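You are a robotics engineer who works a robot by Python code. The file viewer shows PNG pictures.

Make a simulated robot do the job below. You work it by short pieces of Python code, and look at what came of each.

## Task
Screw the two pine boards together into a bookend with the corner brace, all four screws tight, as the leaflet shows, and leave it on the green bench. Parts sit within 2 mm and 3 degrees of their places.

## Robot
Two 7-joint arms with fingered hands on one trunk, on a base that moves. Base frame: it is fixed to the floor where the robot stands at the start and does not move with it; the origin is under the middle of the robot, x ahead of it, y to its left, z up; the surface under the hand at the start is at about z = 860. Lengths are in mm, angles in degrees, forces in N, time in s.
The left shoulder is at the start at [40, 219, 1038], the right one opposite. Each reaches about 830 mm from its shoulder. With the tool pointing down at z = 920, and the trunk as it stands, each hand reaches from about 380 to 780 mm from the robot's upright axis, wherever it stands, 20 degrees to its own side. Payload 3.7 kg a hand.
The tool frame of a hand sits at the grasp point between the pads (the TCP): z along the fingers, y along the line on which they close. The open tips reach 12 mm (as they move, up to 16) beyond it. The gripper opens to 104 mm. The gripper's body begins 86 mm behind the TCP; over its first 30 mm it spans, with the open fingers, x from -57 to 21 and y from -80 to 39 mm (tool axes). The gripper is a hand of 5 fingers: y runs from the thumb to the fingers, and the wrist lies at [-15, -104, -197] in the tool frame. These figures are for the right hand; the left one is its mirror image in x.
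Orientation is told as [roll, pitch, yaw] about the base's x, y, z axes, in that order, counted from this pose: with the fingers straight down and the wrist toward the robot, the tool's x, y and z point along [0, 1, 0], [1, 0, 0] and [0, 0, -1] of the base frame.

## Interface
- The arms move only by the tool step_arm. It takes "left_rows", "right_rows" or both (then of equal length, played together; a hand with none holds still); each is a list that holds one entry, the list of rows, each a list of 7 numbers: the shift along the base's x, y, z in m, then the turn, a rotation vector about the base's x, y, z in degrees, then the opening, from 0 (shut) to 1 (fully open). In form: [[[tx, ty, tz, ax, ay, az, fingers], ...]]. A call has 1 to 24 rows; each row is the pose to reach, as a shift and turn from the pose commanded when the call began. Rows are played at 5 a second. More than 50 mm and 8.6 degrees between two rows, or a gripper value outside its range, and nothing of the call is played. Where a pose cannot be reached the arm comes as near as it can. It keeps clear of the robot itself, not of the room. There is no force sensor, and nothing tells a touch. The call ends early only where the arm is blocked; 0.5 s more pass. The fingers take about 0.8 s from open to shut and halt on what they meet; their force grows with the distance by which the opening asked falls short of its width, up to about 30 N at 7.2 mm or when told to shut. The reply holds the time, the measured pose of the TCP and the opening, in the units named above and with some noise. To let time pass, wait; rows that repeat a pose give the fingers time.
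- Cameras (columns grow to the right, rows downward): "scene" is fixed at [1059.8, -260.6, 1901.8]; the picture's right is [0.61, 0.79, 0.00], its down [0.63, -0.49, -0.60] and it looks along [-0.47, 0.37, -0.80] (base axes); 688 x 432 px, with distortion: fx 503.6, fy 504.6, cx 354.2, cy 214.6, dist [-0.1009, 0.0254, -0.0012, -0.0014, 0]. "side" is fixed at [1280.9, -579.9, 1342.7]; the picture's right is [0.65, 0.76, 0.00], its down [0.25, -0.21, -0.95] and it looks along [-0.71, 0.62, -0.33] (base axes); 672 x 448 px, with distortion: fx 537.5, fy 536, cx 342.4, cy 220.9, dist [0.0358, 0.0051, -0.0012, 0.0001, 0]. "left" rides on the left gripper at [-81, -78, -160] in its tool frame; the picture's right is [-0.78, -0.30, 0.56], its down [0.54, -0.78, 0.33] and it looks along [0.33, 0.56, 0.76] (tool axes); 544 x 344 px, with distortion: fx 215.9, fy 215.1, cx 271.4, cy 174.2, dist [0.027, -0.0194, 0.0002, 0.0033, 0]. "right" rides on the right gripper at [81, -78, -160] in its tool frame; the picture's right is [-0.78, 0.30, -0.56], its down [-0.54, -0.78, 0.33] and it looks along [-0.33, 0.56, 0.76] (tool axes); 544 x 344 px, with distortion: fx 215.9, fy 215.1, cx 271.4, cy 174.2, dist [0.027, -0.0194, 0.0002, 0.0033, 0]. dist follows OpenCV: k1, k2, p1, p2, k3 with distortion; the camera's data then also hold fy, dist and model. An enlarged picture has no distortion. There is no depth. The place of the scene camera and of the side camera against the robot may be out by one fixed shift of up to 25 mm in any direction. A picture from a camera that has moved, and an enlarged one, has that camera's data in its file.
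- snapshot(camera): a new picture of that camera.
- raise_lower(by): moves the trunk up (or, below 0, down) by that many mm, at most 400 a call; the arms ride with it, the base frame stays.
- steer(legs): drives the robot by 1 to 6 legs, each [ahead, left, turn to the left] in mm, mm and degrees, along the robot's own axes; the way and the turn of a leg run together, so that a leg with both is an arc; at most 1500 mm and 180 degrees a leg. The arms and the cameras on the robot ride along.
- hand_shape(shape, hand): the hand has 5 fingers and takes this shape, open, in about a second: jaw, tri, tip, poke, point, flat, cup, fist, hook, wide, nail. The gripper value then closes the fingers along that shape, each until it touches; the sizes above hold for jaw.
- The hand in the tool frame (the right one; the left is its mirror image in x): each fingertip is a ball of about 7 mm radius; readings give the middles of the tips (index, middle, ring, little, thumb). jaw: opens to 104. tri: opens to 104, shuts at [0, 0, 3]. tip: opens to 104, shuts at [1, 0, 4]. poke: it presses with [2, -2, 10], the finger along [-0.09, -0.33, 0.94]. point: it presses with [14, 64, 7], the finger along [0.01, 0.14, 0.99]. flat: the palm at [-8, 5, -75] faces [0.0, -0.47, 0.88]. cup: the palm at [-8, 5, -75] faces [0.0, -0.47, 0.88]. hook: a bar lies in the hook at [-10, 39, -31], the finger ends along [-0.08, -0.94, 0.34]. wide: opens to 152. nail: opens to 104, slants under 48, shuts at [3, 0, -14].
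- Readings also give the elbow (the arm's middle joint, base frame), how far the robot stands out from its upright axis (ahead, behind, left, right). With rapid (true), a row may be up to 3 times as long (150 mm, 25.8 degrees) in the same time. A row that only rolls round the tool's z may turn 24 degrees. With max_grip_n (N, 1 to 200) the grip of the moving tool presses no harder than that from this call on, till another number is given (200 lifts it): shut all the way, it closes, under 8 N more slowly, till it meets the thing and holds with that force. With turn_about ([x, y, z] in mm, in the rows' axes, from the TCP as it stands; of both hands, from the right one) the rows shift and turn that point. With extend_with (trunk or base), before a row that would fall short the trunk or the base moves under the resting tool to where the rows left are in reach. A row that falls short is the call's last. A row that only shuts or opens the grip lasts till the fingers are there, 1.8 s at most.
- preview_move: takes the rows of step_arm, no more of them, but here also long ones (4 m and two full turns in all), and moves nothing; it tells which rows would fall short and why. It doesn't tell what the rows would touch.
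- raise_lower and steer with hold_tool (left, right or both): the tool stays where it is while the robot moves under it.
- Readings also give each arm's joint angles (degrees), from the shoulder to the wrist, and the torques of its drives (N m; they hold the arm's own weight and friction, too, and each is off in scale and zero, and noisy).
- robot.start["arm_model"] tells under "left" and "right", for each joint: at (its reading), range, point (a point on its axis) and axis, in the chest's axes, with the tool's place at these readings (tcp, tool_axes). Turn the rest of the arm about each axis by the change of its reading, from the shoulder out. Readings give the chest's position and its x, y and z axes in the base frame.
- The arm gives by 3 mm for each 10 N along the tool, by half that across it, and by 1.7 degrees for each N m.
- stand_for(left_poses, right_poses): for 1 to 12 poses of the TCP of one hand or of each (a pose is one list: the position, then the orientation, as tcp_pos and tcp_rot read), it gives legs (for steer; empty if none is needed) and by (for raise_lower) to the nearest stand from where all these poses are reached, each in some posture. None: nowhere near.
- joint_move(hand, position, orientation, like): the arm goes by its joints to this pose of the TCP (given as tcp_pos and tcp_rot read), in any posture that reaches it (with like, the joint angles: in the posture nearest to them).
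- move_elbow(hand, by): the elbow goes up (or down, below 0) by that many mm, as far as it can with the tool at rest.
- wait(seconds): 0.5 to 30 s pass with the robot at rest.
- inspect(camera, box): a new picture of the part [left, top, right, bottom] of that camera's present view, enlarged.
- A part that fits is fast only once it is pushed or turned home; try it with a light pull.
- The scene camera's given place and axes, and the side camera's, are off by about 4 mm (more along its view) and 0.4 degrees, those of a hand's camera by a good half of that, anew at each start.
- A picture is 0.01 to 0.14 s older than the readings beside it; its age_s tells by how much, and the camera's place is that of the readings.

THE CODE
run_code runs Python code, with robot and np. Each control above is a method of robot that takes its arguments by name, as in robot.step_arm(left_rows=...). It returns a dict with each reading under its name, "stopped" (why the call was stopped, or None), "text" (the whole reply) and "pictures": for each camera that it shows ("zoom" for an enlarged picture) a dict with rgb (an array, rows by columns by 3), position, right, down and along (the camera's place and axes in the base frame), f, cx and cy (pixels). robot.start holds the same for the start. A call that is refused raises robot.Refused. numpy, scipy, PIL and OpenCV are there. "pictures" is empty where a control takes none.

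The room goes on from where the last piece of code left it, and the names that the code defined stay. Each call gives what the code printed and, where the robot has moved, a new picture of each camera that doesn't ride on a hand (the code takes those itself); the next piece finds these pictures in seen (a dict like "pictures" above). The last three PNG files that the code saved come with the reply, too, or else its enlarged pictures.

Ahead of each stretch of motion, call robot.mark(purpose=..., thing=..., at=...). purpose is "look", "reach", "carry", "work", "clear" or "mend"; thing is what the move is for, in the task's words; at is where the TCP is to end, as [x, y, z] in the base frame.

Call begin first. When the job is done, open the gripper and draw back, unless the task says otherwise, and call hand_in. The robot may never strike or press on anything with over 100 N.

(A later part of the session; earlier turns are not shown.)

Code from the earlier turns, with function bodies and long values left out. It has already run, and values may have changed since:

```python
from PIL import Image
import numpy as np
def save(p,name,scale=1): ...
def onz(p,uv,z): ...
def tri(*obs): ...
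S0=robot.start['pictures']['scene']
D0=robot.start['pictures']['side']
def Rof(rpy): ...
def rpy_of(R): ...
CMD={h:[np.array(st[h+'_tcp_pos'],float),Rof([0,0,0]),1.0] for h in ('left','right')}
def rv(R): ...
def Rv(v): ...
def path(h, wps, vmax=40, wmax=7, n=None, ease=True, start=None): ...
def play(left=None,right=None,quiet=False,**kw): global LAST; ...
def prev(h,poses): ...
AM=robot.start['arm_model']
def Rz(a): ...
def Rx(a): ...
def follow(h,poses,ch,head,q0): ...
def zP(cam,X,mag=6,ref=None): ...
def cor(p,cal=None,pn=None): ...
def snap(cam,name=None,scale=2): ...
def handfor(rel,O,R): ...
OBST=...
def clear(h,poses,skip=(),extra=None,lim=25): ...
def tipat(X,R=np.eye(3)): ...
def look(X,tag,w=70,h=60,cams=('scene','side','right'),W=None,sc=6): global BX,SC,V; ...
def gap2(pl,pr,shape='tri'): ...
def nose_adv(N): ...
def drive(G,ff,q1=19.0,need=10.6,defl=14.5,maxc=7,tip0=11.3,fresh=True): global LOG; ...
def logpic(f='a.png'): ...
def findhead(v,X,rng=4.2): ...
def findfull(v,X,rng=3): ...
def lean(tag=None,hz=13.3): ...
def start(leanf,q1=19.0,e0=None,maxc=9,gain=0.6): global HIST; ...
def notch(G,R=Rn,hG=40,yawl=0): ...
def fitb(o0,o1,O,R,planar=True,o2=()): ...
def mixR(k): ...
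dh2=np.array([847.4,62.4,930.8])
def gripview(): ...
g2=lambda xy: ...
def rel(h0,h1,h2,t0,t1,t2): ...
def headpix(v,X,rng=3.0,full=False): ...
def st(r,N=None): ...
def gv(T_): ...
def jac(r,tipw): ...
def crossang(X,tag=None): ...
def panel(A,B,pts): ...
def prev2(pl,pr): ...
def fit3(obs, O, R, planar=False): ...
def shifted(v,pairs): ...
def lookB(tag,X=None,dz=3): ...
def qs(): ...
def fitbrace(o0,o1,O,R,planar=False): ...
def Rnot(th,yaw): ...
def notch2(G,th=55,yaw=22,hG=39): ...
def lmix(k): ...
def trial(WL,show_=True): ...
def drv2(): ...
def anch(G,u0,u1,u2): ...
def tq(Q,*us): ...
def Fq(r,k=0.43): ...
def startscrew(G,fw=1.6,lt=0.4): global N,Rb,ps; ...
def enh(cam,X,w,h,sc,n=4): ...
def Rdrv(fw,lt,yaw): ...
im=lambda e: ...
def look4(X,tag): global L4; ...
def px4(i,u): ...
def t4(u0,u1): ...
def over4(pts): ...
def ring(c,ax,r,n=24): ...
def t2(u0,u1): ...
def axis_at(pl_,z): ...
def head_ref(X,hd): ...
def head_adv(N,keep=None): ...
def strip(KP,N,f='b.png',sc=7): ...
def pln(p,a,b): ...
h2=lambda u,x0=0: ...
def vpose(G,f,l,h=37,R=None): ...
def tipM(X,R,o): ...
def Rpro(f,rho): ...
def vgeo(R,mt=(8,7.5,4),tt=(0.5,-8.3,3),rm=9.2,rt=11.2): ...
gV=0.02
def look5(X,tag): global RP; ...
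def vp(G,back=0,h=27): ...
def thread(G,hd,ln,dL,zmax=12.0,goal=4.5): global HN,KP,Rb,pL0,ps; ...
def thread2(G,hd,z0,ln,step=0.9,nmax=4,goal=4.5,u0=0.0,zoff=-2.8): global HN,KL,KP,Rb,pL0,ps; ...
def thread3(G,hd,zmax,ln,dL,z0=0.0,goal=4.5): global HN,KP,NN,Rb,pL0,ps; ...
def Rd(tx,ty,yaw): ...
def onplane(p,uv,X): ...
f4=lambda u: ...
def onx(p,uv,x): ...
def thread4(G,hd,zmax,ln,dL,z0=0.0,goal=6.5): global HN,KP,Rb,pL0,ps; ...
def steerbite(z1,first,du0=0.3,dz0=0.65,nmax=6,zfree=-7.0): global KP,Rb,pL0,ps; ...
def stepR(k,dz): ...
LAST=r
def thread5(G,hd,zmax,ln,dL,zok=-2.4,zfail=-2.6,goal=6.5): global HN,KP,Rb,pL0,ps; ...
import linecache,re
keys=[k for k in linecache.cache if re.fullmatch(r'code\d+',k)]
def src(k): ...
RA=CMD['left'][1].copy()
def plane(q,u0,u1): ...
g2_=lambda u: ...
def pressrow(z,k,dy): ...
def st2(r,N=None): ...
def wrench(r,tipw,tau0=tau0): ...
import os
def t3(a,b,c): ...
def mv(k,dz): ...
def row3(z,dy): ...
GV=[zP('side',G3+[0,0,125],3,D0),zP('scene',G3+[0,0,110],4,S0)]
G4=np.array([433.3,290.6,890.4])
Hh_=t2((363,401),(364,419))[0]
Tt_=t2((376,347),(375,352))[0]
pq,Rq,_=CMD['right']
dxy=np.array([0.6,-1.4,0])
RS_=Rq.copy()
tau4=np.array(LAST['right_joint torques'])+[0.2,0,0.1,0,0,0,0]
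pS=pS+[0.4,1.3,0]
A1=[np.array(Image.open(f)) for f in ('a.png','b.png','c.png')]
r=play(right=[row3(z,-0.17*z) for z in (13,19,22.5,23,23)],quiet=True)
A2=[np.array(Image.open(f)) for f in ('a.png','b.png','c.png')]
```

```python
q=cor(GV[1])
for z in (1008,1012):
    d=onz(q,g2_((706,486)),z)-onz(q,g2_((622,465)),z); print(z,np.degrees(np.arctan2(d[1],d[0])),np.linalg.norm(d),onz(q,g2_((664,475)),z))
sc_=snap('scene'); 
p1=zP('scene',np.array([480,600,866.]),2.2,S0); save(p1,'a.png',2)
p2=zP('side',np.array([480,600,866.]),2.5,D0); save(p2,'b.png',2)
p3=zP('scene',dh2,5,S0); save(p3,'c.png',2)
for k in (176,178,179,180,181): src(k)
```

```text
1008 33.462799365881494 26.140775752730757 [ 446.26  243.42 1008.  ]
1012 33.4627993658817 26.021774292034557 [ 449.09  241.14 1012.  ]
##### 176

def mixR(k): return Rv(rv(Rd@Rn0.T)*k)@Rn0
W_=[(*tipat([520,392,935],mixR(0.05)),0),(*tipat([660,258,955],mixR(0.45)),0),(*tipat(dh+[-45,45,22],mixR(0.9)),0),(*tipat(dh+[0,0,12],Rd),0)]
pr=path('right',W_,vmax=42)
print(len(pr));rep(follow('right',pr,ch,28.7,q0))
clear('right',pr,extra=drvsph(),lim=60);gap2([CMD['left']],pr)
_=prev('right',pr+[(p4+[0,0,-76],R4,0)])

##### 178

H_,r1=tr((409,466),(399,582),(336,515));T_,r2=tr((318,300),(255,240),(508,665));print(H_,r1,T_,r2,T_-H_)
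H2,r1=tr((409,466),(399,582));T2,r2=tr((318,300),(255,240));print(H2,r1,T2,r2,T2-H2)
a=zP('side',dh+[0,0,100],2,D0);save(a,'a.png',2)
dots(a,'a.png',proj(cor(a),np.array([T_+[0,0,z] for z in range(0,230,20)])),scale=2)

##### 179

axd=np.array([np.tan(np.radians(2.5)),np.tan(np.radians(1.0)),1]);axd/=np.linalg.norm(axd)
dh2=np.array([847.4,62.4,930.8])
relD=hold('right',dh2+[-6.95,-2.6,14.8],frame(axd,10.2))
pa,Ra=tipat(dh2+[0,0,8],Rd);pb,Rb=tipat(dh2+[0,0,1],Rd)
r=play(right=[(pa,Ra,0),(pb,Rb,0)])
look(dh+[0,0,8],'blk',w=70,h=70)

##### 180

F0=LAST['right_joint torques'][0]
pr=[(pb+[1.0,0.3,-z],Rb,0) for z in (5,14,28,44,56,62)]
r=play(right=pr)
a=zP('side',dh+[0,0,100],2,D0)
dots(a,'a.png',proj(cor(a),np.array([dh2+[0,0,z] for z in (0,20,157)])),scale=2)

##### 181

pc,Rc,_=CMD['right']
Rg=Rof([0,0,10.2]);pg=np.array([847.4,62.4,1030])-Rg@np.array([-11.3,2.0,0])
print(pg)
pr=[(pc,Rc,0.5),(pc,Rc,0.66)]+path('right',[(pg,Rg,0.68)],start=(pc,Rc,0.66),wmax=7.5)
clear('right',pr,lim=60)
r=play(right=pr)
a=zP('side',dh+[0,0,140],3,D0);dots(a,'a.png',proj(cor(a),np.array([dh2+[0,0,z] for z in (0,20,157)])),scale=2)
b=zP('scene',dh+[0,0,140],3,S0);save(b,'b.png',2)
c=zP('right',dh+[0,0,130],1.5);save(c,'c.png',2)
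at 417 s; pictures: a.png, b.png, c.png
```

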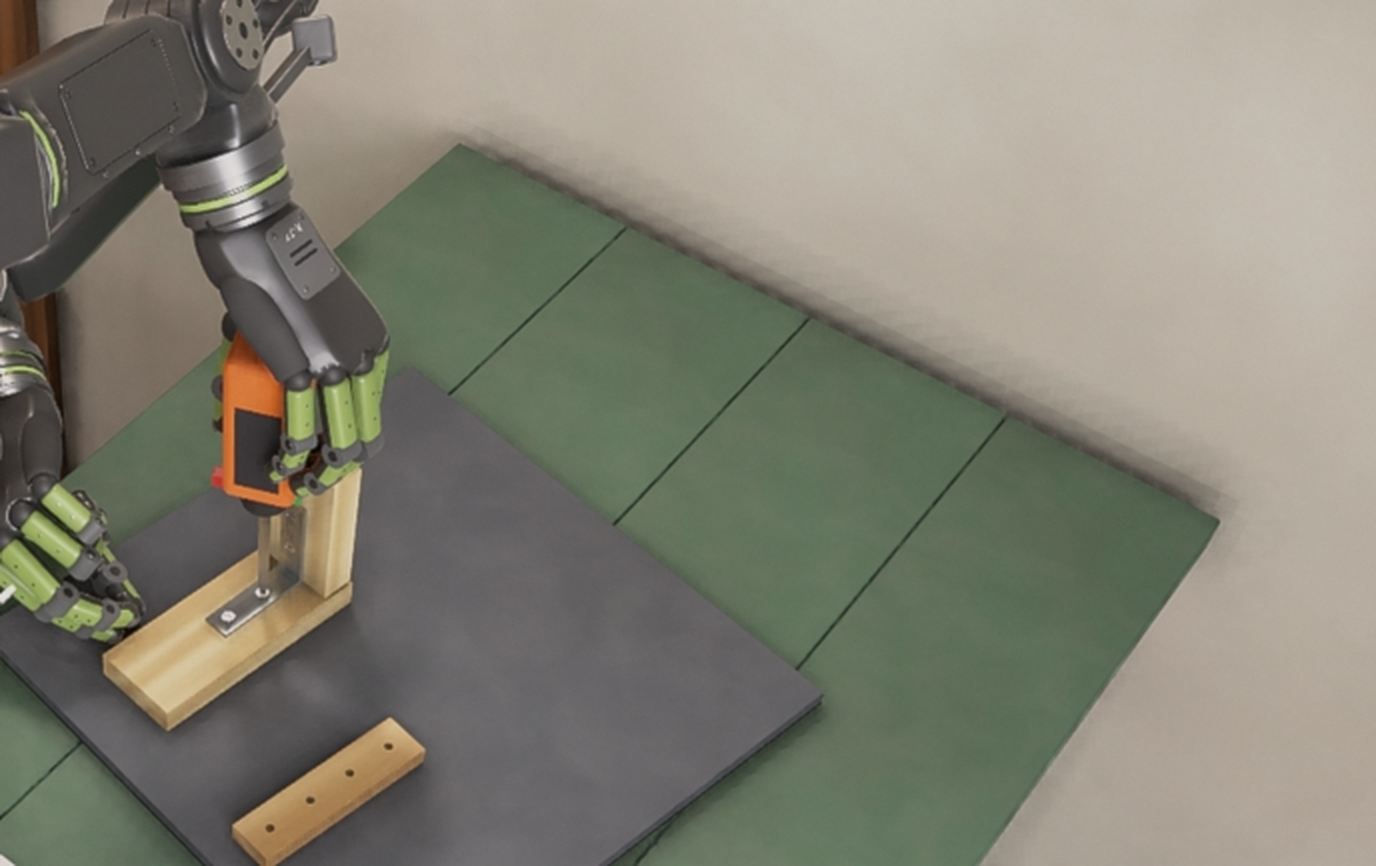

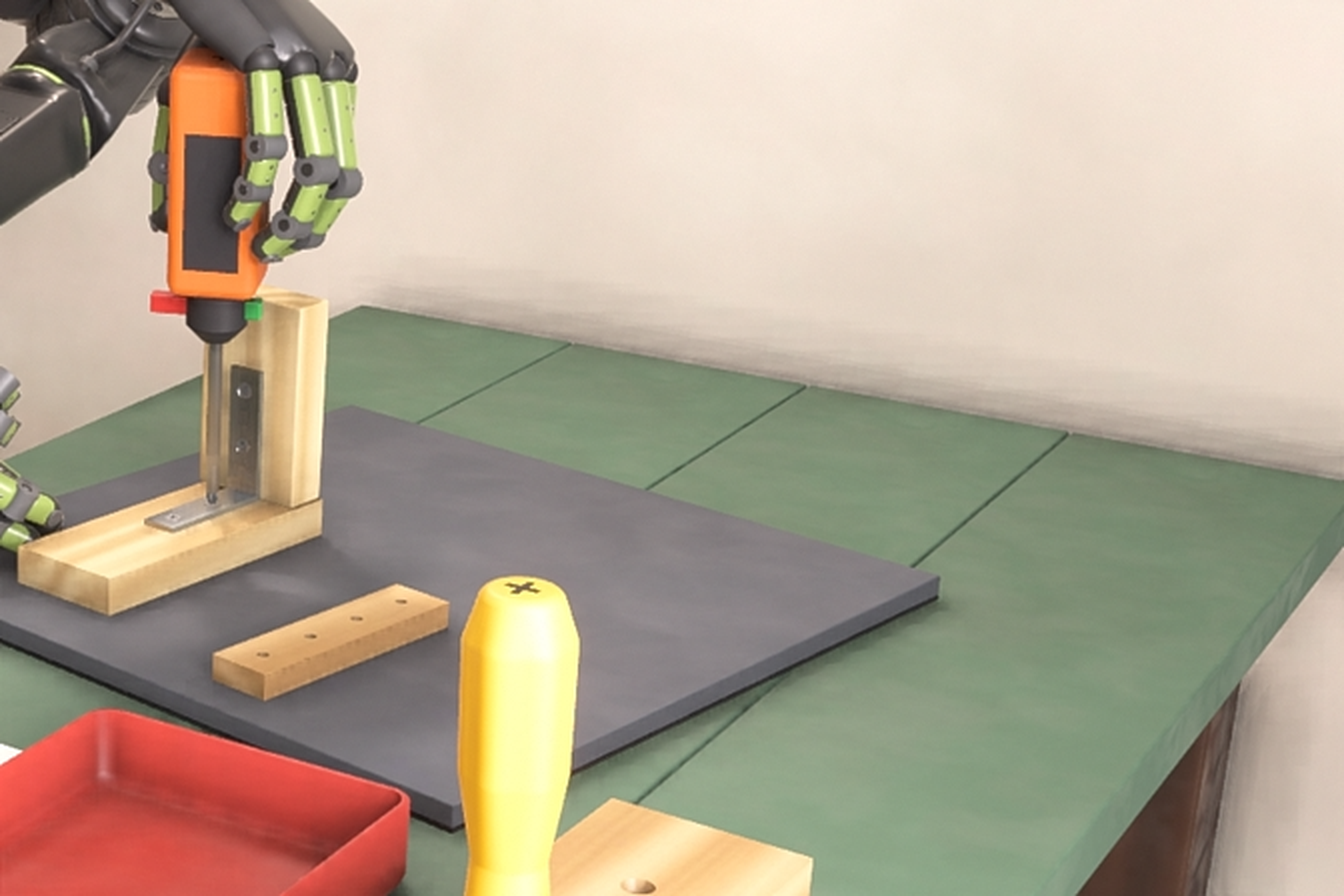

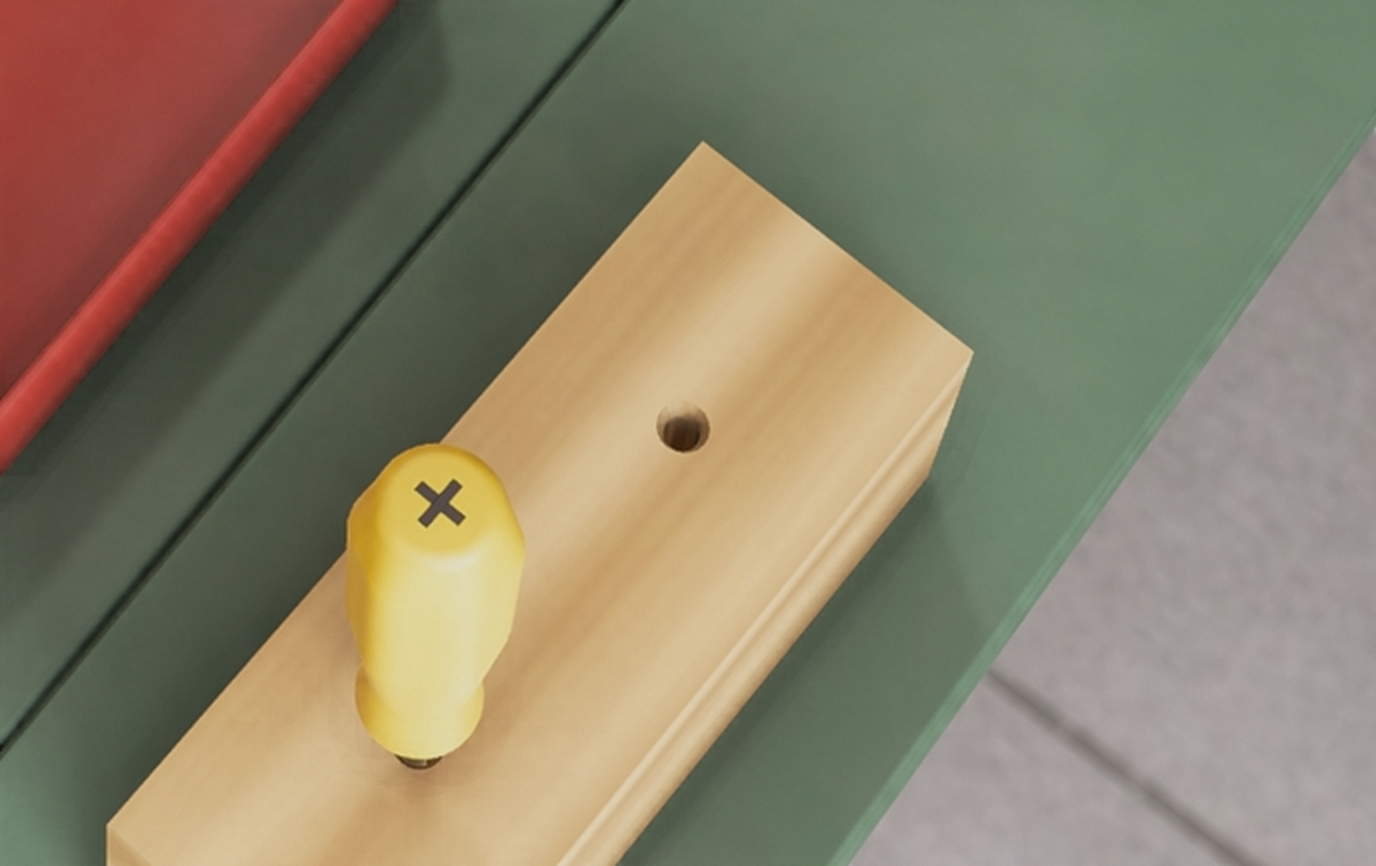

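```python
q=cor(p1)
for n,u,z in (('mat FL',(407,367),873.2),('mat FR',(821,695),873.2),('tab NL',(458,143),866),('tab FL',(1219,520),866),('gap1',(624,229),866),('gap1m',(450,393),866),('gap2',(808,319),866),('gap2m',(615,524),866)):
    print(n,np.round(onz(q,g2_(u),z),1))
print('hole',onz(cor(p3),g2_((683,427)),930.8))
print(tri((cor(p1),g2_((458,143))),(cor(p2),g2_((361,306)))), tri((cor(p1),g2_((808,319))),(cor(p2),g2_((806,386)))), tri((cor(p1),g2_((821,695))),(cor(p2),g2_((939,577)))))
Cu=[np.array([438.46,300.54,1033.99]),RS_]
Tu=np.array([432.85,291.64,896.65]); Rdu=Rd(1.5,-2.0,30)
relD=(Cu[1].T@(Tu-Cu[0]),Cu[1].T@Rdu); print(relD[0])
RdB=Rd(0,0,12)
def mixD(k): return Rv(rv(RdB@Rdu.T)*k)@Rdu
pz=pS.copy()
pr0=[row3(14,-2.4),row3(4,-0.7),(pz+[0,0,6],RS_,0)]
W_=[(*tipat([438,284,920],mixD(0.02)),0),(*tipat([520,255,950],mixD(0.2)),0),(*tipat([665,215,962],mixD(0.55)),0),(*tipat(dh2+[-45,42,26],mixD(0.92)),0),(*tipat(dh2+[0,0,14],RdB),0)]
pr=pr0+path('right',W_,vmax=40,start=pr0[-1]); print(len(pr),rpy_of(pr[-1][1]),pr[-1][0])
OBST['short']=(np.array([431.2,316.7,890.4]),Rz(4),np.array([-29.5,0,0]),np.array([29,22,100.3]))
clear('right',pr[3:],extra=drv2(),lim=70); 
pin=tipat(dh2+[0,0,-62],RdB); _=prev('right',pr+[(*pin,0)])
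ch=np.array(LAST['chest position'])
o=follow('right',pr+[(*pin,0)],ch,28.7,LAST['right_joint angles'])
for i in (0,6,10,14,len(o)-2,len(o)-1): print(i,np.round(o[i][0]),round(o[i][1],2),np.round(o[i][2]),np.round(o[i][3]))
```

```text
mat FL [325.8 504.3 873.2]
mat FR [687.5 514.5 873.2]
tab NL [164.6 698.  866. ]
tab FL [745.8 828.4 866. ]
gap1 [310.1 727.1 866. ]
gap1m [357.1 516.  866. ]
gap2 [455.9 761.  866. ]
gap2m [510.  519.9 866. ]
hole [847.52  62.31 930.8 ]
(array([158.32, 705.03, 858.7 ]), [0.2, 0.2]) (array([452.25, 767.26, 859.79]), [0.1, 0.1]) (array([687.63, 515.31, 872.46]), [0.5, 0.5])
[ 14.49   8.   136.74]
18 [-11.43   5.43  -5.27] [ 853.55   74.79 1081.85]
clearance right {'mat': (25.1, 0, [16.853308952432915, 9.137088616442734, 148.45380508948654]), 'table': (32.9, 0, [16.853308952432915, 9.137088616442734, 148.45380508948654]), 'short': (25.4, 0, [-5.24668404701702, -1.4607069045730459, 39.16850397575486]), 'long': (8.5, 0, [16.853308952432915, 9.137088616442734, 148.45380508948654]), 'brace': (5.3, 0, [16.853308952432915, 9.137088616442734, 148.45380508948654]), 'brace2': (23.7, 0, [14.485452559634709, 8.00161052490533, 136.74466568444385]), 'strip': (46.6, 4, [16.853308952432915, 9.137088616442734, 148.45380508948654]), 'block': (-1.4, 14, [16.853308952432915, 9.137088616442734, 148.45380508948654]), 'yellow': (46.0, 14, [-10.771682296879504, -4.11015578482699, 11.847178697321937])}
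right hand would fall short: row 17, 18, 19 (row 17: joint 4 at its end (1 is at the shoulder); short by 22.0 mm and 1.0 degrees; no clear posture reaches the last pose from here; it does with the base 100.0 mm ahead and 0.0 to the left; it does with the tool turned by [20.0, -23.0, 2.0] degrees about the base axes; with extend_with the robot looks for a place from which the rows are in reach)
right fingertips at the last pose, as now bent (base frame): [[869.0, 78.0, 1002.0], [874.0, 63.0, 1004.0], [878.0, 45.0, 1010.0], [870.0, 34.0, 1027.0], [821.0, 62.0, 1013.0]]
0 [ 106.   11. -108.  101. -105.   88.  -77.] 0.0 [ 455.   32. 1304.] [ 356.  296. 1222.]
6 [ 112.   20. -106.   93. -101.   89.  -94.] 0.0 [ 462.  -23. 1332.] [ 447.  268. 1295.]
10 [ 108.   21. -108.   65. -102.   83. -115.] 0.0 [ 468.  -26. 1313.] [ 590.  241. 1306.]
14 [ 102.   20. -108.   33. -101.   76. -138.] 0.01 [ 474.  -16. 1283.] [ 709.  159. 1301.]
17 [  96.   15. -105.    8. -100.   67. -154.] 14.21 [ 470.   14. 1254.] [ 750.   99. 1281.]
18 [  89.   15. -107.    8.  -99.   61. -151.] 12.64 [ 472.   14. 1216.] [ 752.  100. 1207.]
at 417 s; pictures: scene, side
```

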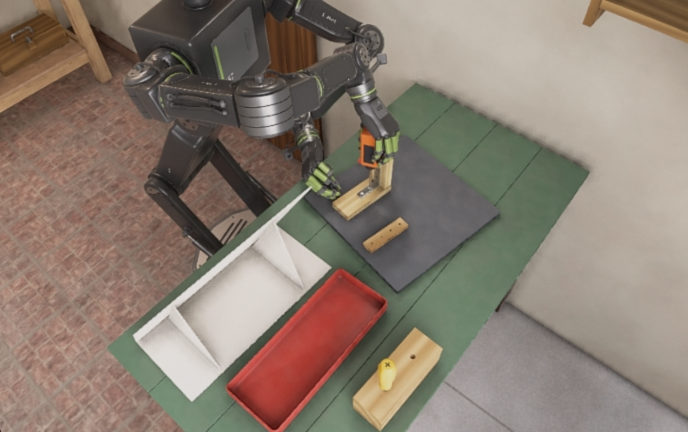

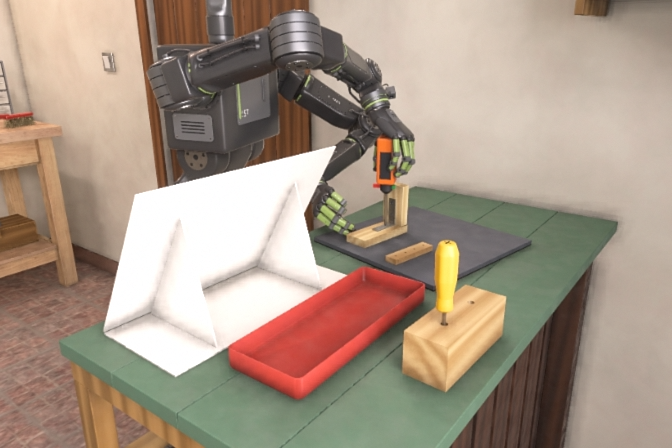

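```python
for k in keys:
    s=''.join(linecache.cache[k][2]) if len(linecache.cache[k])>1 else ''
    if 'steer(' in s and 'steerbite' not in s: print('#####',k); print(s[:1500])
print(AM['right']['point'][:2], AM['right']['range'])
p=robot.inspect(camera='scene',box=[120,120,330,300])['pictures']['zoom']; save(p,'a.png',2)
```

```text
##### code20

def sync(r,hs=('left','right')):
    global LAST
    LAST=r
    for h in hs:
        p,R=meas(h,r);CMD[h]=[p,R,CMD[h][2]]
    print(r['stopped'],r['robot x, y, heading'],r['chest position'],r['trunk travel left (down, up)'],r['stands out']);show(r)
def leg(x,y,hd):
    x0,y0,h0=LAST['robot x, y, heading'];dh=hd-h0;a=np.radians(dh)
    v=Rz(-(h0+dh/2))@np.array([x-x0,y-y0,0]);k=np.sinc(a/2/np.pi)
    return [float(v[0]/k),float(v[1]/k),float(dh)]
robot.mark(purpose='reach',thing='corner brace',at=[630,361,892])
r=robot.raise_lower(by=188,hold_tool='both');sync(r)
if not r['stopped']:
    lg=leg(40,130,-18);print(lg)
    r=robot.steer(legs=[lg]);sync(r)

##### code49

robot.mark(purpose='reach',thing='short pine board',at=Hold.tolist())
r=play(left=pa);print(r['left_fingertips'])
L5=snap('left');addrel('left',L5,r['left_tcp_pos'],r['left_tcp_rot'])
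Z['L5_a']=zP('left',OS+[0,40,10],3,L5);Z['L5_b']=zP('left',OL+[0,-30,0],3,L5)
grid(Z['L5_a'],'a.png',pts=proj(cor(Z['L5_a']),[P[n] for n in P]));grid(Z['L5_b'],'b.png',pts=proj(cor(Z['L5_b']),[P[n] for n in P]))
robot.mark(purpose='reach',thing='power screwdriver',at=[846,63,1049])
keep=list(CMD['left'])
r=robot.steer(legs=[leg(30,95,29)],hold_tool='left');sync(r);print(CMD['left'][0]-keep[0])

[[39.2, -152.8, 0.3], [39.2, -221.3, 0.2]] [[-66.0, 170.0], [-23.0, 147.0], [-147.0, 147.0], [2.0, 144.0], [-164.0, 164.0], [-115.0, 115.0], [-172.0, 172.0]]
at 417 s; pictures: a.png
```

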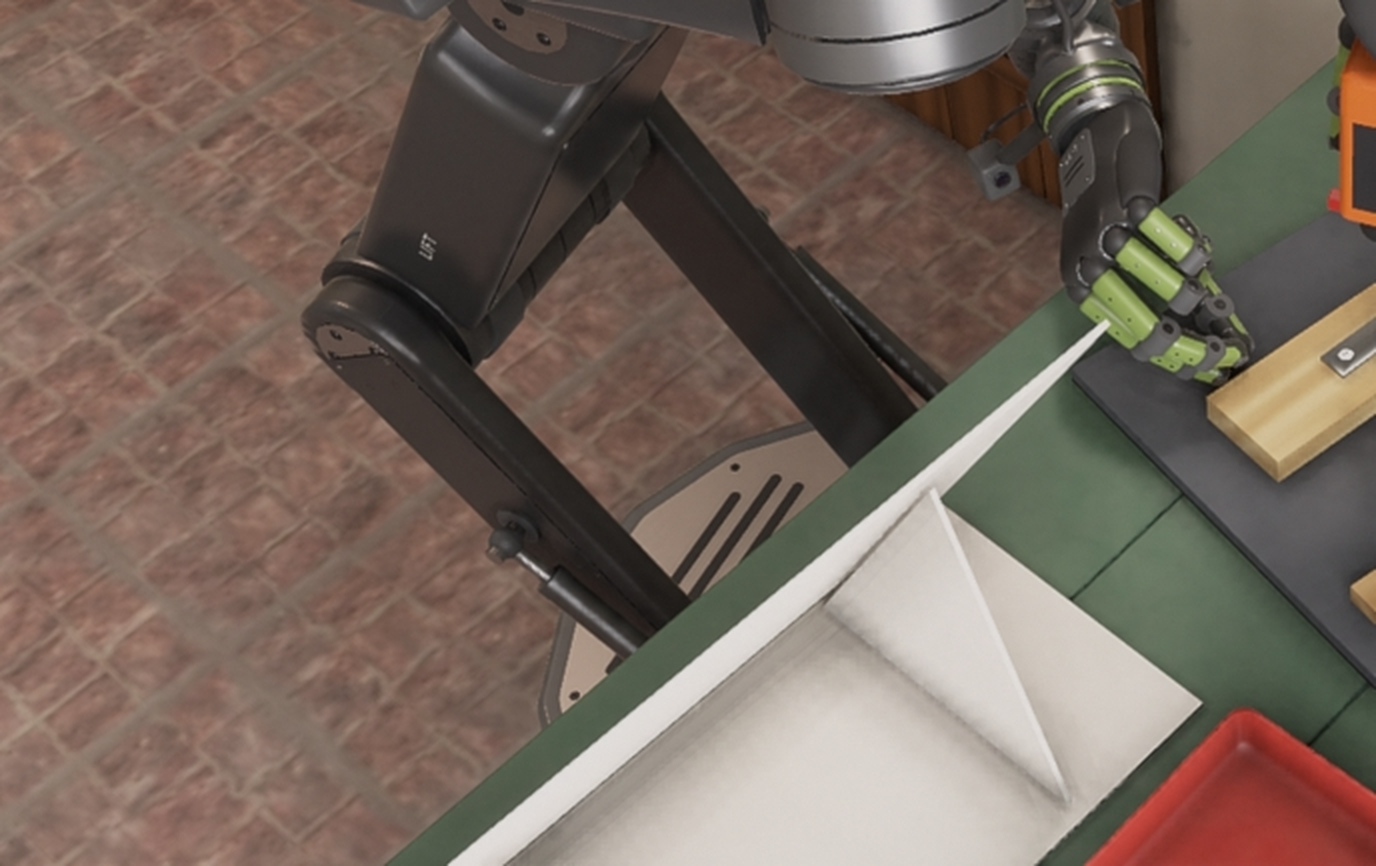

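```python
HD2=39.7; ch2=np.array([24.5,93.3,0])+Rz(HD2-28.7)@(ch-[28,95.2,0])
RdB=Rd(0,0,16)
# right, first leg
W_=[(*tipat([438,284,920],mixD(0.02)),0),(*tipat([520,258,950],mixD(0.2)),0),(*tipat([690,200,962],mixD(0.6)),0)]
prA=pr0+path('right',W_,vmax=38,start=pr0[-1])
W_=[(*tipat(dh2+[-45,42,26],mixD(0.92)),0),(*tipat(dh2+[0,0,14],RdB),0)]
prB=path('right',W_,vmax=38,start=prA[-1]); pin=tipat(dh2+[0,0,-62],RdB)
oA=follow('right',prA,ch,28.7,LAST['right_joint angles']); oB=follow('right',[prA[-1]]*3+prB+[(*pin,0)],ch2,HD2,oA[-1][0])
for o in (oA[-1],oB[2],oB[-2],oB[-1]): print(np.round(o[0]),round(o[1],2),np.round(o[2]),np.round(o[3]))
# left
OL3=np.array([431.6,316.4,890.4]); RL3=Rz(3.9)
pG=OL3+RL3@[0,-55,-2.9]; RG=RL3@Rx(10)
def lmix(k): return Rv(rv(RG@RA.T)*k)@RA
print(np.linalg.norm(rv(RG@RA.T)))
p0=CMD['left'][0]
WL=[(p0+[-10,0,6],RA,gV),(p0+[-14,4,36],lmix(0.15),0.1),(np.array([400,238,952.]),lmix(0.62),0.55),(pG+[0,-5,38],RG,0.8)]
plA=[CMD['left']]*3+path('left',WL,vmax=30,wmax=7.8); print(len(prA),len(plA))
OBST['long']=(OL3,RL3,np.array([-29,-128,-18]),np.array([29,22,0])); OBST['short']=(OL3,RL3,np.array([-29.5,0,0]),np.array([29,22,100.3]))
clear('left',plA[4:],lim=45); gap2(plA,prA); _=prev2(plA,prA)
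oL=follow('left',plA,ch,28.7,LAST['left_joint angles']); oL2=follow('left',[plA[-1]]*3+[(pG,RG,0.8)],ch2,HD2,oL[-1][0])
for o in (oL[-1],oL2[-1]): print(np.round(o[0]),round(o[1],2),np.round(o[2]),np.round(o[3]))
clear('left',[(pG,RG,0.8),(pG,RG,0.56)],lim=45)
```

```text
[ 108.   22. -108.   62. -102.   81. -120.] 0.0 [ 470.  -32. 1309.] [ 610.  226. 1306.]
[ 112.   40. -111.   76. -105.   84. -114.] 0.0 [ 501.  -46. 1311.] [ 610.  226. 1306.]
[ 103.   40. -110.   33. -101.   71. -147.] 0.0 [ 509.  -35. 1273.] [ 768.  101. 1287.]
[  95.   41. -111.   36. -102.   64. -142.] 0.0 [ 512.  -40. 1240.] [ 768.  101. 1211.]
169.86018286102546
13 27
clearance left {'mat': (-45.4, 13, [15.0, -104.0, -197.0]), 'table': (-50.0, 8, [15.0, -104.0, -197.0]), 'long': (-28.0, 17, [15.0, 0.0, -105.0]), 'brace': (-12.3, 17, [35.0, 20.0, -80.0]), 'short': (-18.0, 16, [35.0, 20.0, -80.0]), 'brace2': (-12.3, 17, [35.0, 20.0, -80.0])}
gap (np.float64(66.4), 0, (np.int64(0), np.int64(26)))
left hand would fall short: row 15, 16, 17, 18, 19, 20, 21, 22, 23, 24 (row 15: joint 3, 6, 7 at its end (1 is at the shoulder); short by 4.0 mm and 7.0 degrees; no clear posture reaches the last pose from here; it does with the base 71.0 mm ahead and -71.0 to the left and the trunk moved by -150.0; with extend_with the robot looks for a place from which the rows are in reach)
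left fingertips at the last pose, as now bent (base frame): [[425.0, 263.0, 931.0], [442.0, 265.0, 931.0], [459.0, 261.0, 870.0], [470.0, 261.0, 864.0], [435.0, 247.0, 927.0]]
right fingertips at the last pose, as now bent (base frame): [[710.0, 217.0, 1095.0], [718.0, 203.0, 1097.0], [724.0, 186.0, 1103.0], [718.0, 173.0, 1119.0], [666.0, 193.0, 1106.0]]
[  44.    6. -114.   69. -106. -115.  172.] 216.53 [137. 422. 991.] [268. 233. 808.]
[  45.   -3. -125.   63.  -98. -115.  172.] 246.5 [102. 397. 994.] [237. 231. 793.]
clearance left {'mat': (-40.0, 0, [15.0, 0.0, -105.0]), 'table': (-40.0, 0, [15.0, 0.0, -105.0]), 'short': (-3.3, 0, [-8.0, 57.6, -14.0]), 'long': (-10.0, 0, [-8.0, 57.6, -14.0]), 'brace': (-3.4, 1, [9.0, 36.120000000000005, 4.0]), 'brace2': (-2.6, 0, [9.0, 57.6, -14.0])}
at 417 s; pictures: scene, side
```

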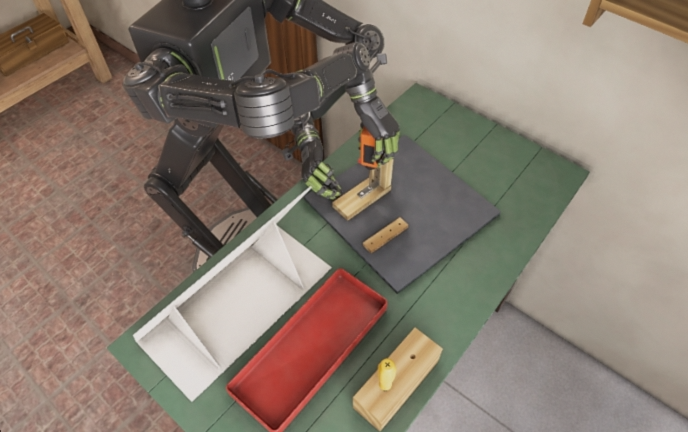

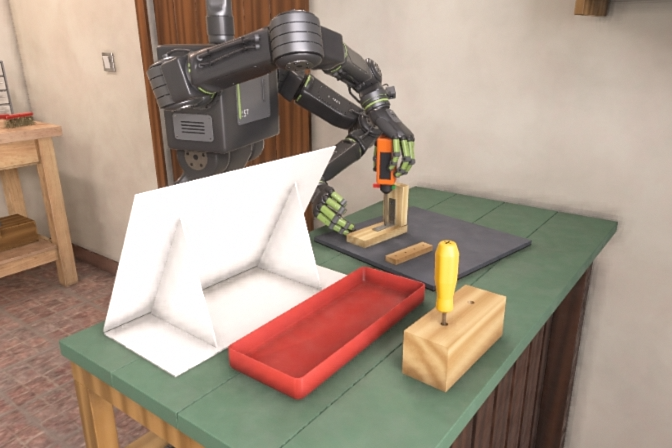

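```python
RG=Rof([10,0,3.9])
print(np.linalg.norm(rv(RG@RA.T)))
WL=[(p0+[-10,0,6],RA,gV),(p0+[-14,4,36],lmix(0.15),0.1),(np.array([400,238,952.]),lmix(0.62),0.55),(pG+[0,-5,38],RG,0.8)]
plA=[CMD['left']]*3+path('left',WL,vmax=30,wmax=7.8); print(len(prA),len(plA))
clear('left',plA[4:],lim=45); gap2(plA,prA); _=prev2(plA,prA)
oL=follow('left',plA,ch,28.7,LAST['left_joint angles']); oL2=follow('left',[plA[-1]]*3+[(pG,RG,0.8)],ch2,HD2,oL[-1][0])
for o in (oL[8],oL[12],oL[-1],oL2[-1]): print(np.round(o[0]),round(o[1],2),np.round(o[2]),np.round(o[3]))
clear('left',[(pG,RG,0.8),(pG,RG,0.56)],lim=45)
relB=(RG.T@(OL3-pG),RG.T@RL3)
for dl,tgt in ((45,(440,580)),(60,(450,585)),(75,(460,595))):
    RF=Rz(3.9+dl)@Rx(-90); OF=np.array([tgt[0],tgt[1],861+22.0]); pF,RhF=handfor(relB,OF,RF)
    def cm(k,kz): return Rz(dl*kz)@RL3@Rx(-90*k)@relB[1].T
    pc=path('left',[(pG+[0,0,30],cm(0.05,0),0),(pG*0.6+pF*0.4+[0,0,85],cm(0.5,0.4),0),(pF+[0,-10,45],cm(0.95,0.93),0),(pF,RhF,0)],start=(pG,RG,0),wmax=6.5)
    oc=follow('left',pc,ch2,HD2,oL2[-1][0]); print(dl,len(pc),np.round(pF),np.round(rpy_of(RhF)),max(o[1] for o in oc))
    for o in (oc[len(oc)//2],oc[-1]): print('  ',np.round(o[0]),np.round(o[2]),np.round(o[3]))
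```

```text
77.2630245401234
13 15
clearance left {'mat': (27.7, 0, [-0.0, -11.382792650893968, 2.0]), 'table': (35.5, 0, [-0.0, -11.382792650893968, 2.0]), 'long': (21.2, 0, [-8.0, 10.382792650893968, 4.0]), 'short': (16.7, 10, [42.0, 16.0, -52.0]), 'brace': (38.2, 9, [-8.0, 47.24559704752279, 4.0]), 'brace2': (27.4, 10, [42.0, 16.0, -52.0])}
gap (np.float64(66.4), 0, (np.int64(0), np.int64(26)))
every row is in reach
left fingertips at the last pose, as now bent (base frame): [[443.0, 249.0, 920.0], [442.0, 266.0, 923.0], [426.0, 271.0, 984.0], [423.0, 281.0, 992.0], [425.0, 257.0, 923.0]]
right fingertips at the last pose, as now bent (base frame): [[710.0, 217.0, 1095.0], [718.0, 203.0, 1097.0], [724.0, 186.0, 1103.0], [718.0, 173.0, 1119.0], [666.0, 193.0, 1106.0]]
[ 58.  18. -95. 127.  -5. -87.  44.] 0.0 [ 149.  500. 1063.] [ 215.  214. 1084.]
[ 56.  12. -78. 114.  17. -94.  50.] 0.0 [ 166.  473. 1054.] [ 299.  221. 1124.]
[ 55.  10. -74. 107.  22. -94.  52.] 0.0 [ 170.  463. 1050.] [ 332.  230. 1122.]
[ 54.   0. -80.  95.  20. -83.  47.] 0.0 [ 125.  438. 1042.] [ 332.  235. 1084.]
clearance left {'mat': (0.9, 1, [-8.0, 36.120000000000005, 4.0]), 'table': (8.7, 1, [-8.0, 36.120000000000005, 4.0]), 'short': (11.7, 1, [42.0, 16.0, -52.0]), 'long': (-0.4, 1, [-8.0, 36.120000000000005, 4.0]), 'brace': (18.1, 1, [9.0, 36.120000000000005, 4.0]), 'brace2': (9.8, 1, [42.0, 16.0, -52.0])}
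45 18 [442. 578. 938.] [-80.   0.  49.] 0.005934910823675548
   [ 43.  23. -40.  97.  57. -60.  44.] [   5.  510. 1018.] [ 278.  504. 1125.]
   [ 29.  16. -13.  66.  95. -40.   7.] [-11. 455. 967.] [225. 629. 957.]
60 19 [453. 584. 938.] [-80.   0.  64.] 0.01820150487958081
   [ 42.  22. -42. 101.  46. -63.  55.] [  11.  504. 1015.] [ 279.  474. 1131.]
   [ 26.  22. -28.  76.  73. -13.  40.] [-41. 465. 966.] [230. 577. 957.]
75 20 [463. 594. 938.] [-80.   0.  79.] 0.0028372578554601087
   [ 40.  21. -41. 103.  36. -62.  65.] [   5.  495. 1004.] [ 272.  467. 1123.]
   [ 20.   6. -13.  80.  16. -16.  79.] [ -8. 390. 935.] [250. 530. 957.]
at 417 s; pictures: scene, side
```

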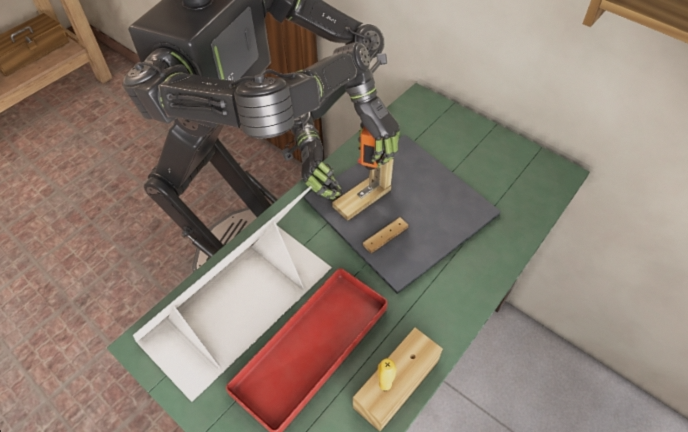

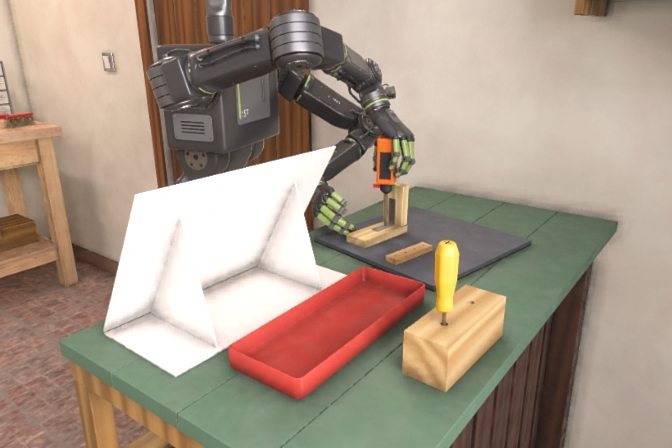

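```python
plA=[CMD['left'],(p0+[-2,0,0.5],RA,gV)]+path('left',WL,vmax=28,wmax=7.5,start=(p0+[-2,0,0.5],RA,gV))
W_=[(*tipat([438,284,920],mixD(0.02)),0),(*tipat([520,258,950],mixD(0.2)),0),(*tipat([690,200,962],mixD(0.6)),0)]
prA=pr0+path('right',W_,start=pr0[-1],n=len(plA)-3)
gap2(plA,prA); r=prev2(plA,prA)
if 'every row is in reach' in r['text']:
    robot.mark(purpose='carry',thing='cordless screwdriver, back to its block',at=[float(v) for v in tipat(dh2+[0,0,-62],RdB)[0]])
    r=play(left=plA,right=prA); print(r['left_fingertips'],r['right_fingertips'],r['left_elbow'],r['right_elbow'],r['stands out'])
    look(OL3+[0,-55,25],'lb4',w=215,h=160,cams=('scene','side'),W=None,sc=3)
    p=zP('left',OL3+[0,-45,10],2.2); save(p,'c.png',2)
```

```text
gap (np.float64(66.4), 0, (np.int64(0), np.int64(26)))
every row is in reach
left fingertips at the last pose, as now bent (base frame): [[443.0, 249.0, 920.0], [442.0, 266.0, 923.0], [426.0, 271.0, 984.0], [423.0, 281.0, 992.0], [425.0, 257.0, 923.0]]
right fingertips at the last pose, as now bent (base frame): [[710.0, 217.0, 1095.0], [718.0, 203.0, 1097.0], [724.0, 186.0, 1103.0], [718.0, 173.0, 1119.0], [666.0, 193.0, 1106.0]]
t 420.9 stopped None
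left [433.5 255.8 926.5] [10.0, -0.1, 3.7] w 82.9 err [-1.84 -0.73  1.  ] [ 0.01 -0.1  -0.2 ] 
   q [54.4, 9.7, -73.9, 108.0, 20.8, -95.4, 52.0] tq [8.85, -1.45, 4.82, 3.01, -0.54, 0.31, -0.1] elb [170.1, 465.1, 1047.7]
right [ 693.4  210.5 1100.6] [-10.5, 6.0, 4.3] w 29.2 err [-1.89 -0.73  1.42] [ 0.04  0.1  -0.13] 
   q [108.1, 23.8, -107.7, 64.8, -102.9, 82.1, -118.7] tq [19.95, -1.46, 5.48, -2.08, -0.89, -0.14, -0.07] elb [471.1, -37.3, 1313.5]
[[-9.4, 47.3, 4.4], [7.4, 48.7, 4.0], [25.3, -6.4, -55.0], [35.9, -8.7, -61.4], [0.3, -49.3, 2.7]] [[7.0, 19.0, 3.0], [-10.0, 23.9, 2.7], [-27.5, 27.7, -0.5], [-40.8, 20.2, -12.8], [-14.1, -28.2, 0.8]] [170.1, 465.1, 1047.7] [471.1, -37.3, 1313.5] [699.0, 294.0, 316.0, 406.0]
at 421 s; pictures: scene, side, a.png, b.png, c.png
```

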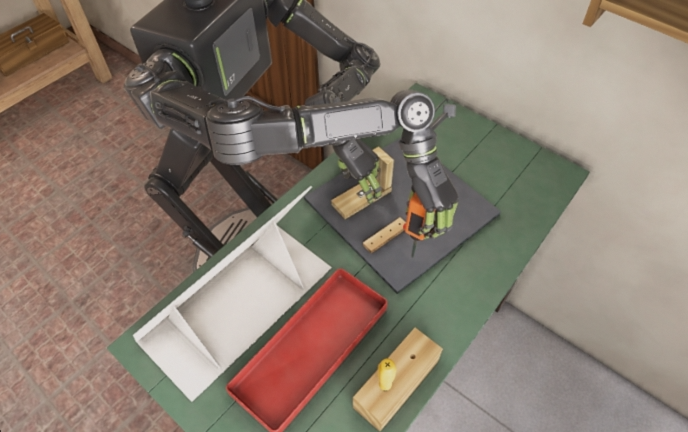

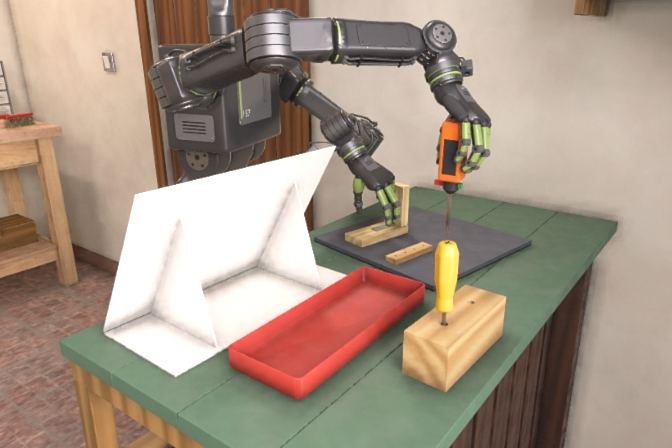

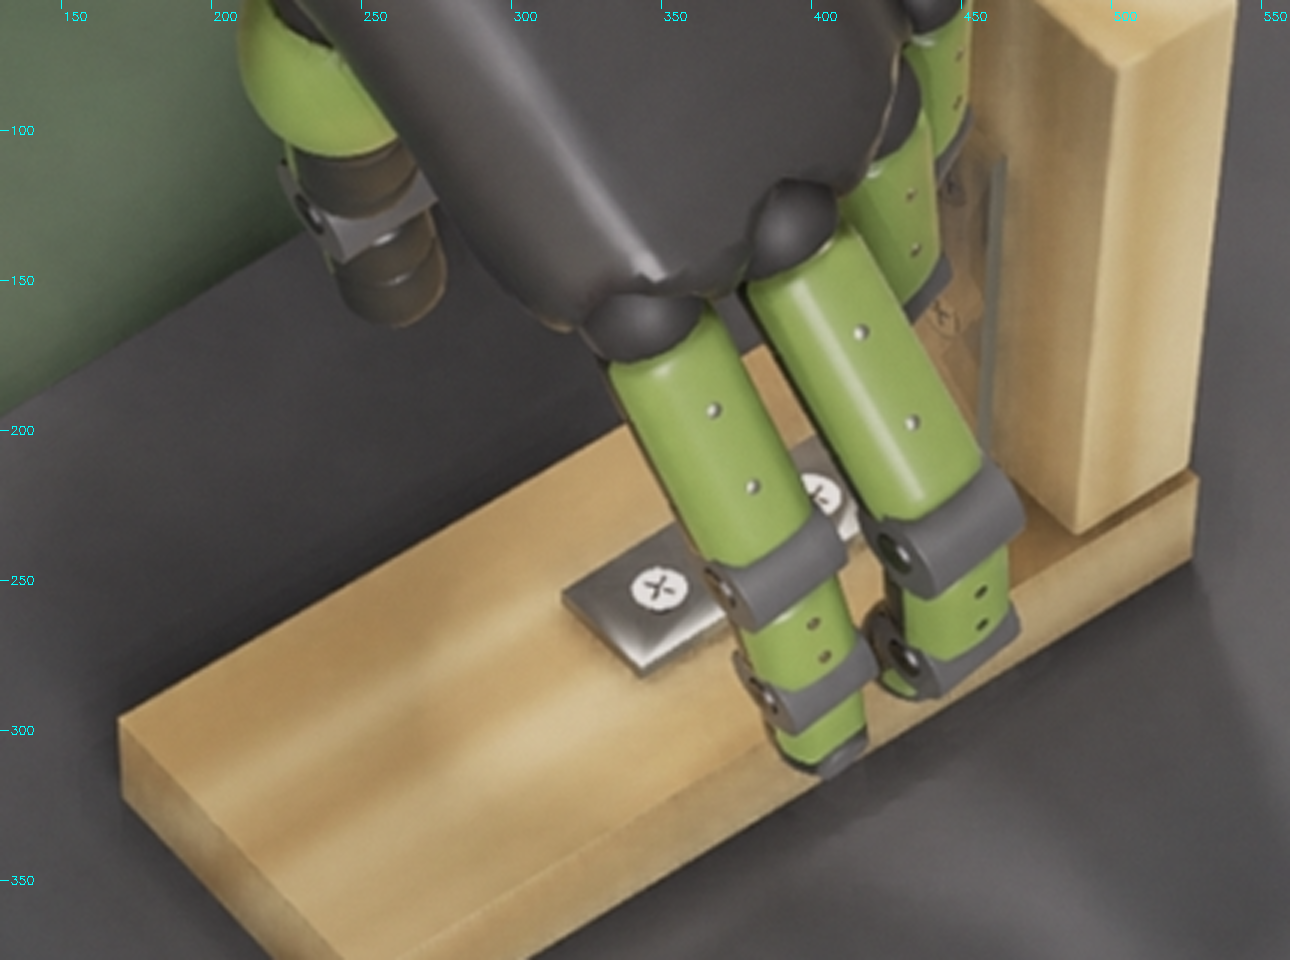

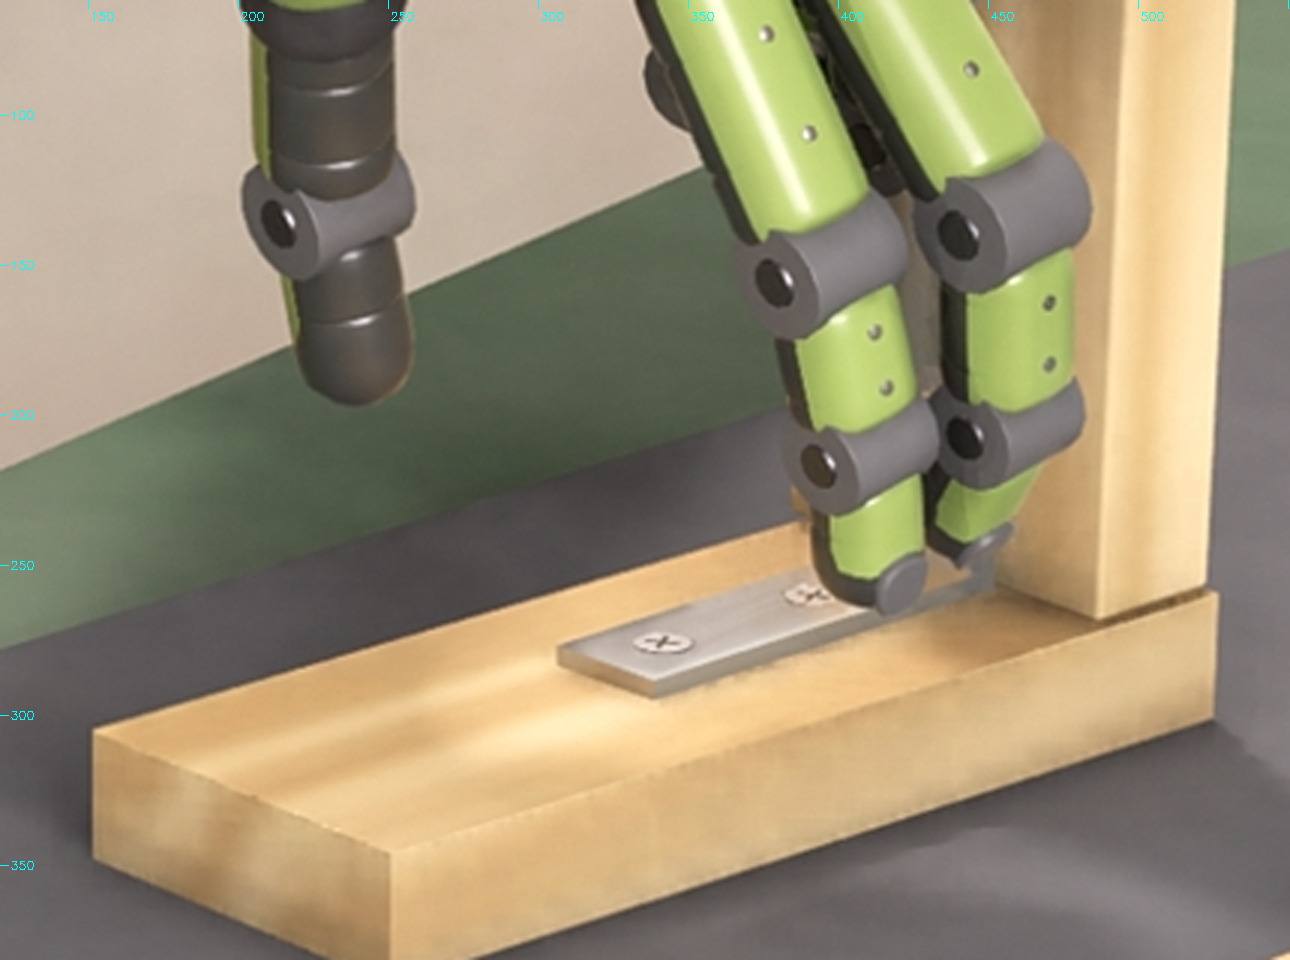

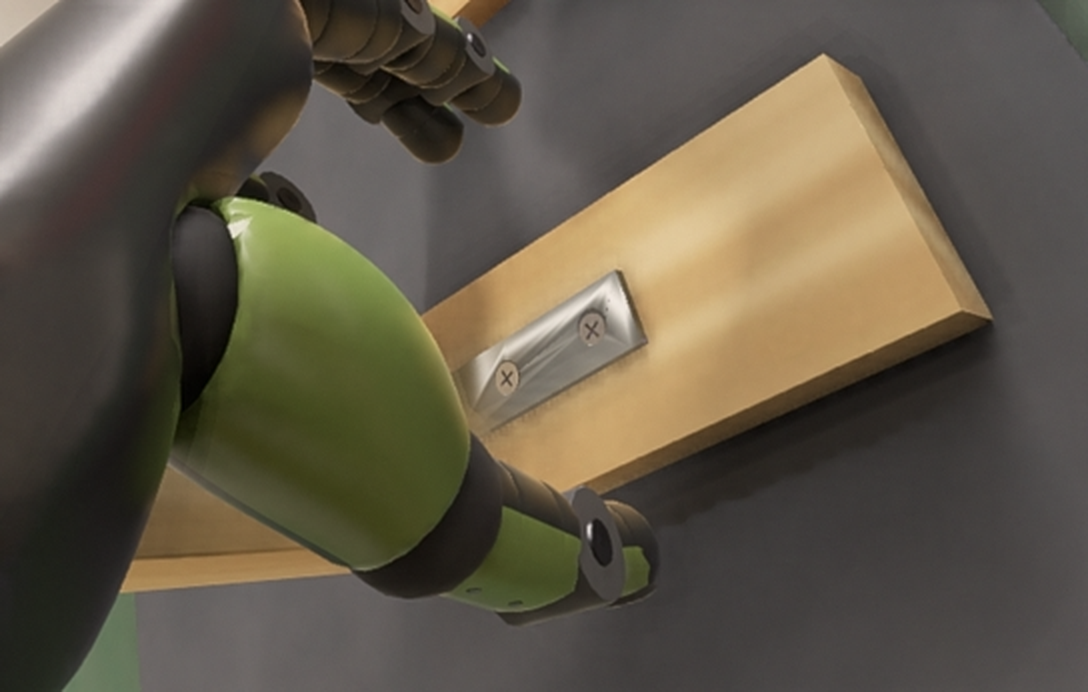

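```python
OL3,RL3=fitb([((-29,-128,0),(118,718)),((29,22,0),(1198,478)),((-29,-128,-17.5),(122,797)),((29,22,-17.5),(1192,560)),((0,-54,3.2),(659,588))],
 [((-29,-128,0),(93,730)),((29,-128,0),(390,851)),((29,22,0),(1217,593)),((-29,-128,-17.5),(93,859)),((29,22,-17.5),(1214,716)),((0,-54,3.2),(662,642))],OL3,RL3,planar=True)
Te=CMD['right'][0]+CMD['right'][1]@relD[0]; print(Te)
GV=[zP('side',Te+[0,0,105],2.6,D0),zP('scene',Te+[0,0,90],3.5,S0),zP('right',Te+[0,0,50],2.2)]
for v,f in zip(GV,('a.png','b.png','c.png')): save(v,f,2)
```

```text
res [ 0.3  0.  -0.3  1.2  0.4 -0.8 -0.7 -0.4 -0.2 -0.1  0.3  0.3  0.3  1.1  0.1  0.9  0.3 -1.  -0.5  0.3 -0.2 -0.4]
[434.71 316.12 890.4 ] [ 0.    0.   -0.95]
[690. 200. 962.]
at 421 s; pictures: a.png, b.png, c.png
```

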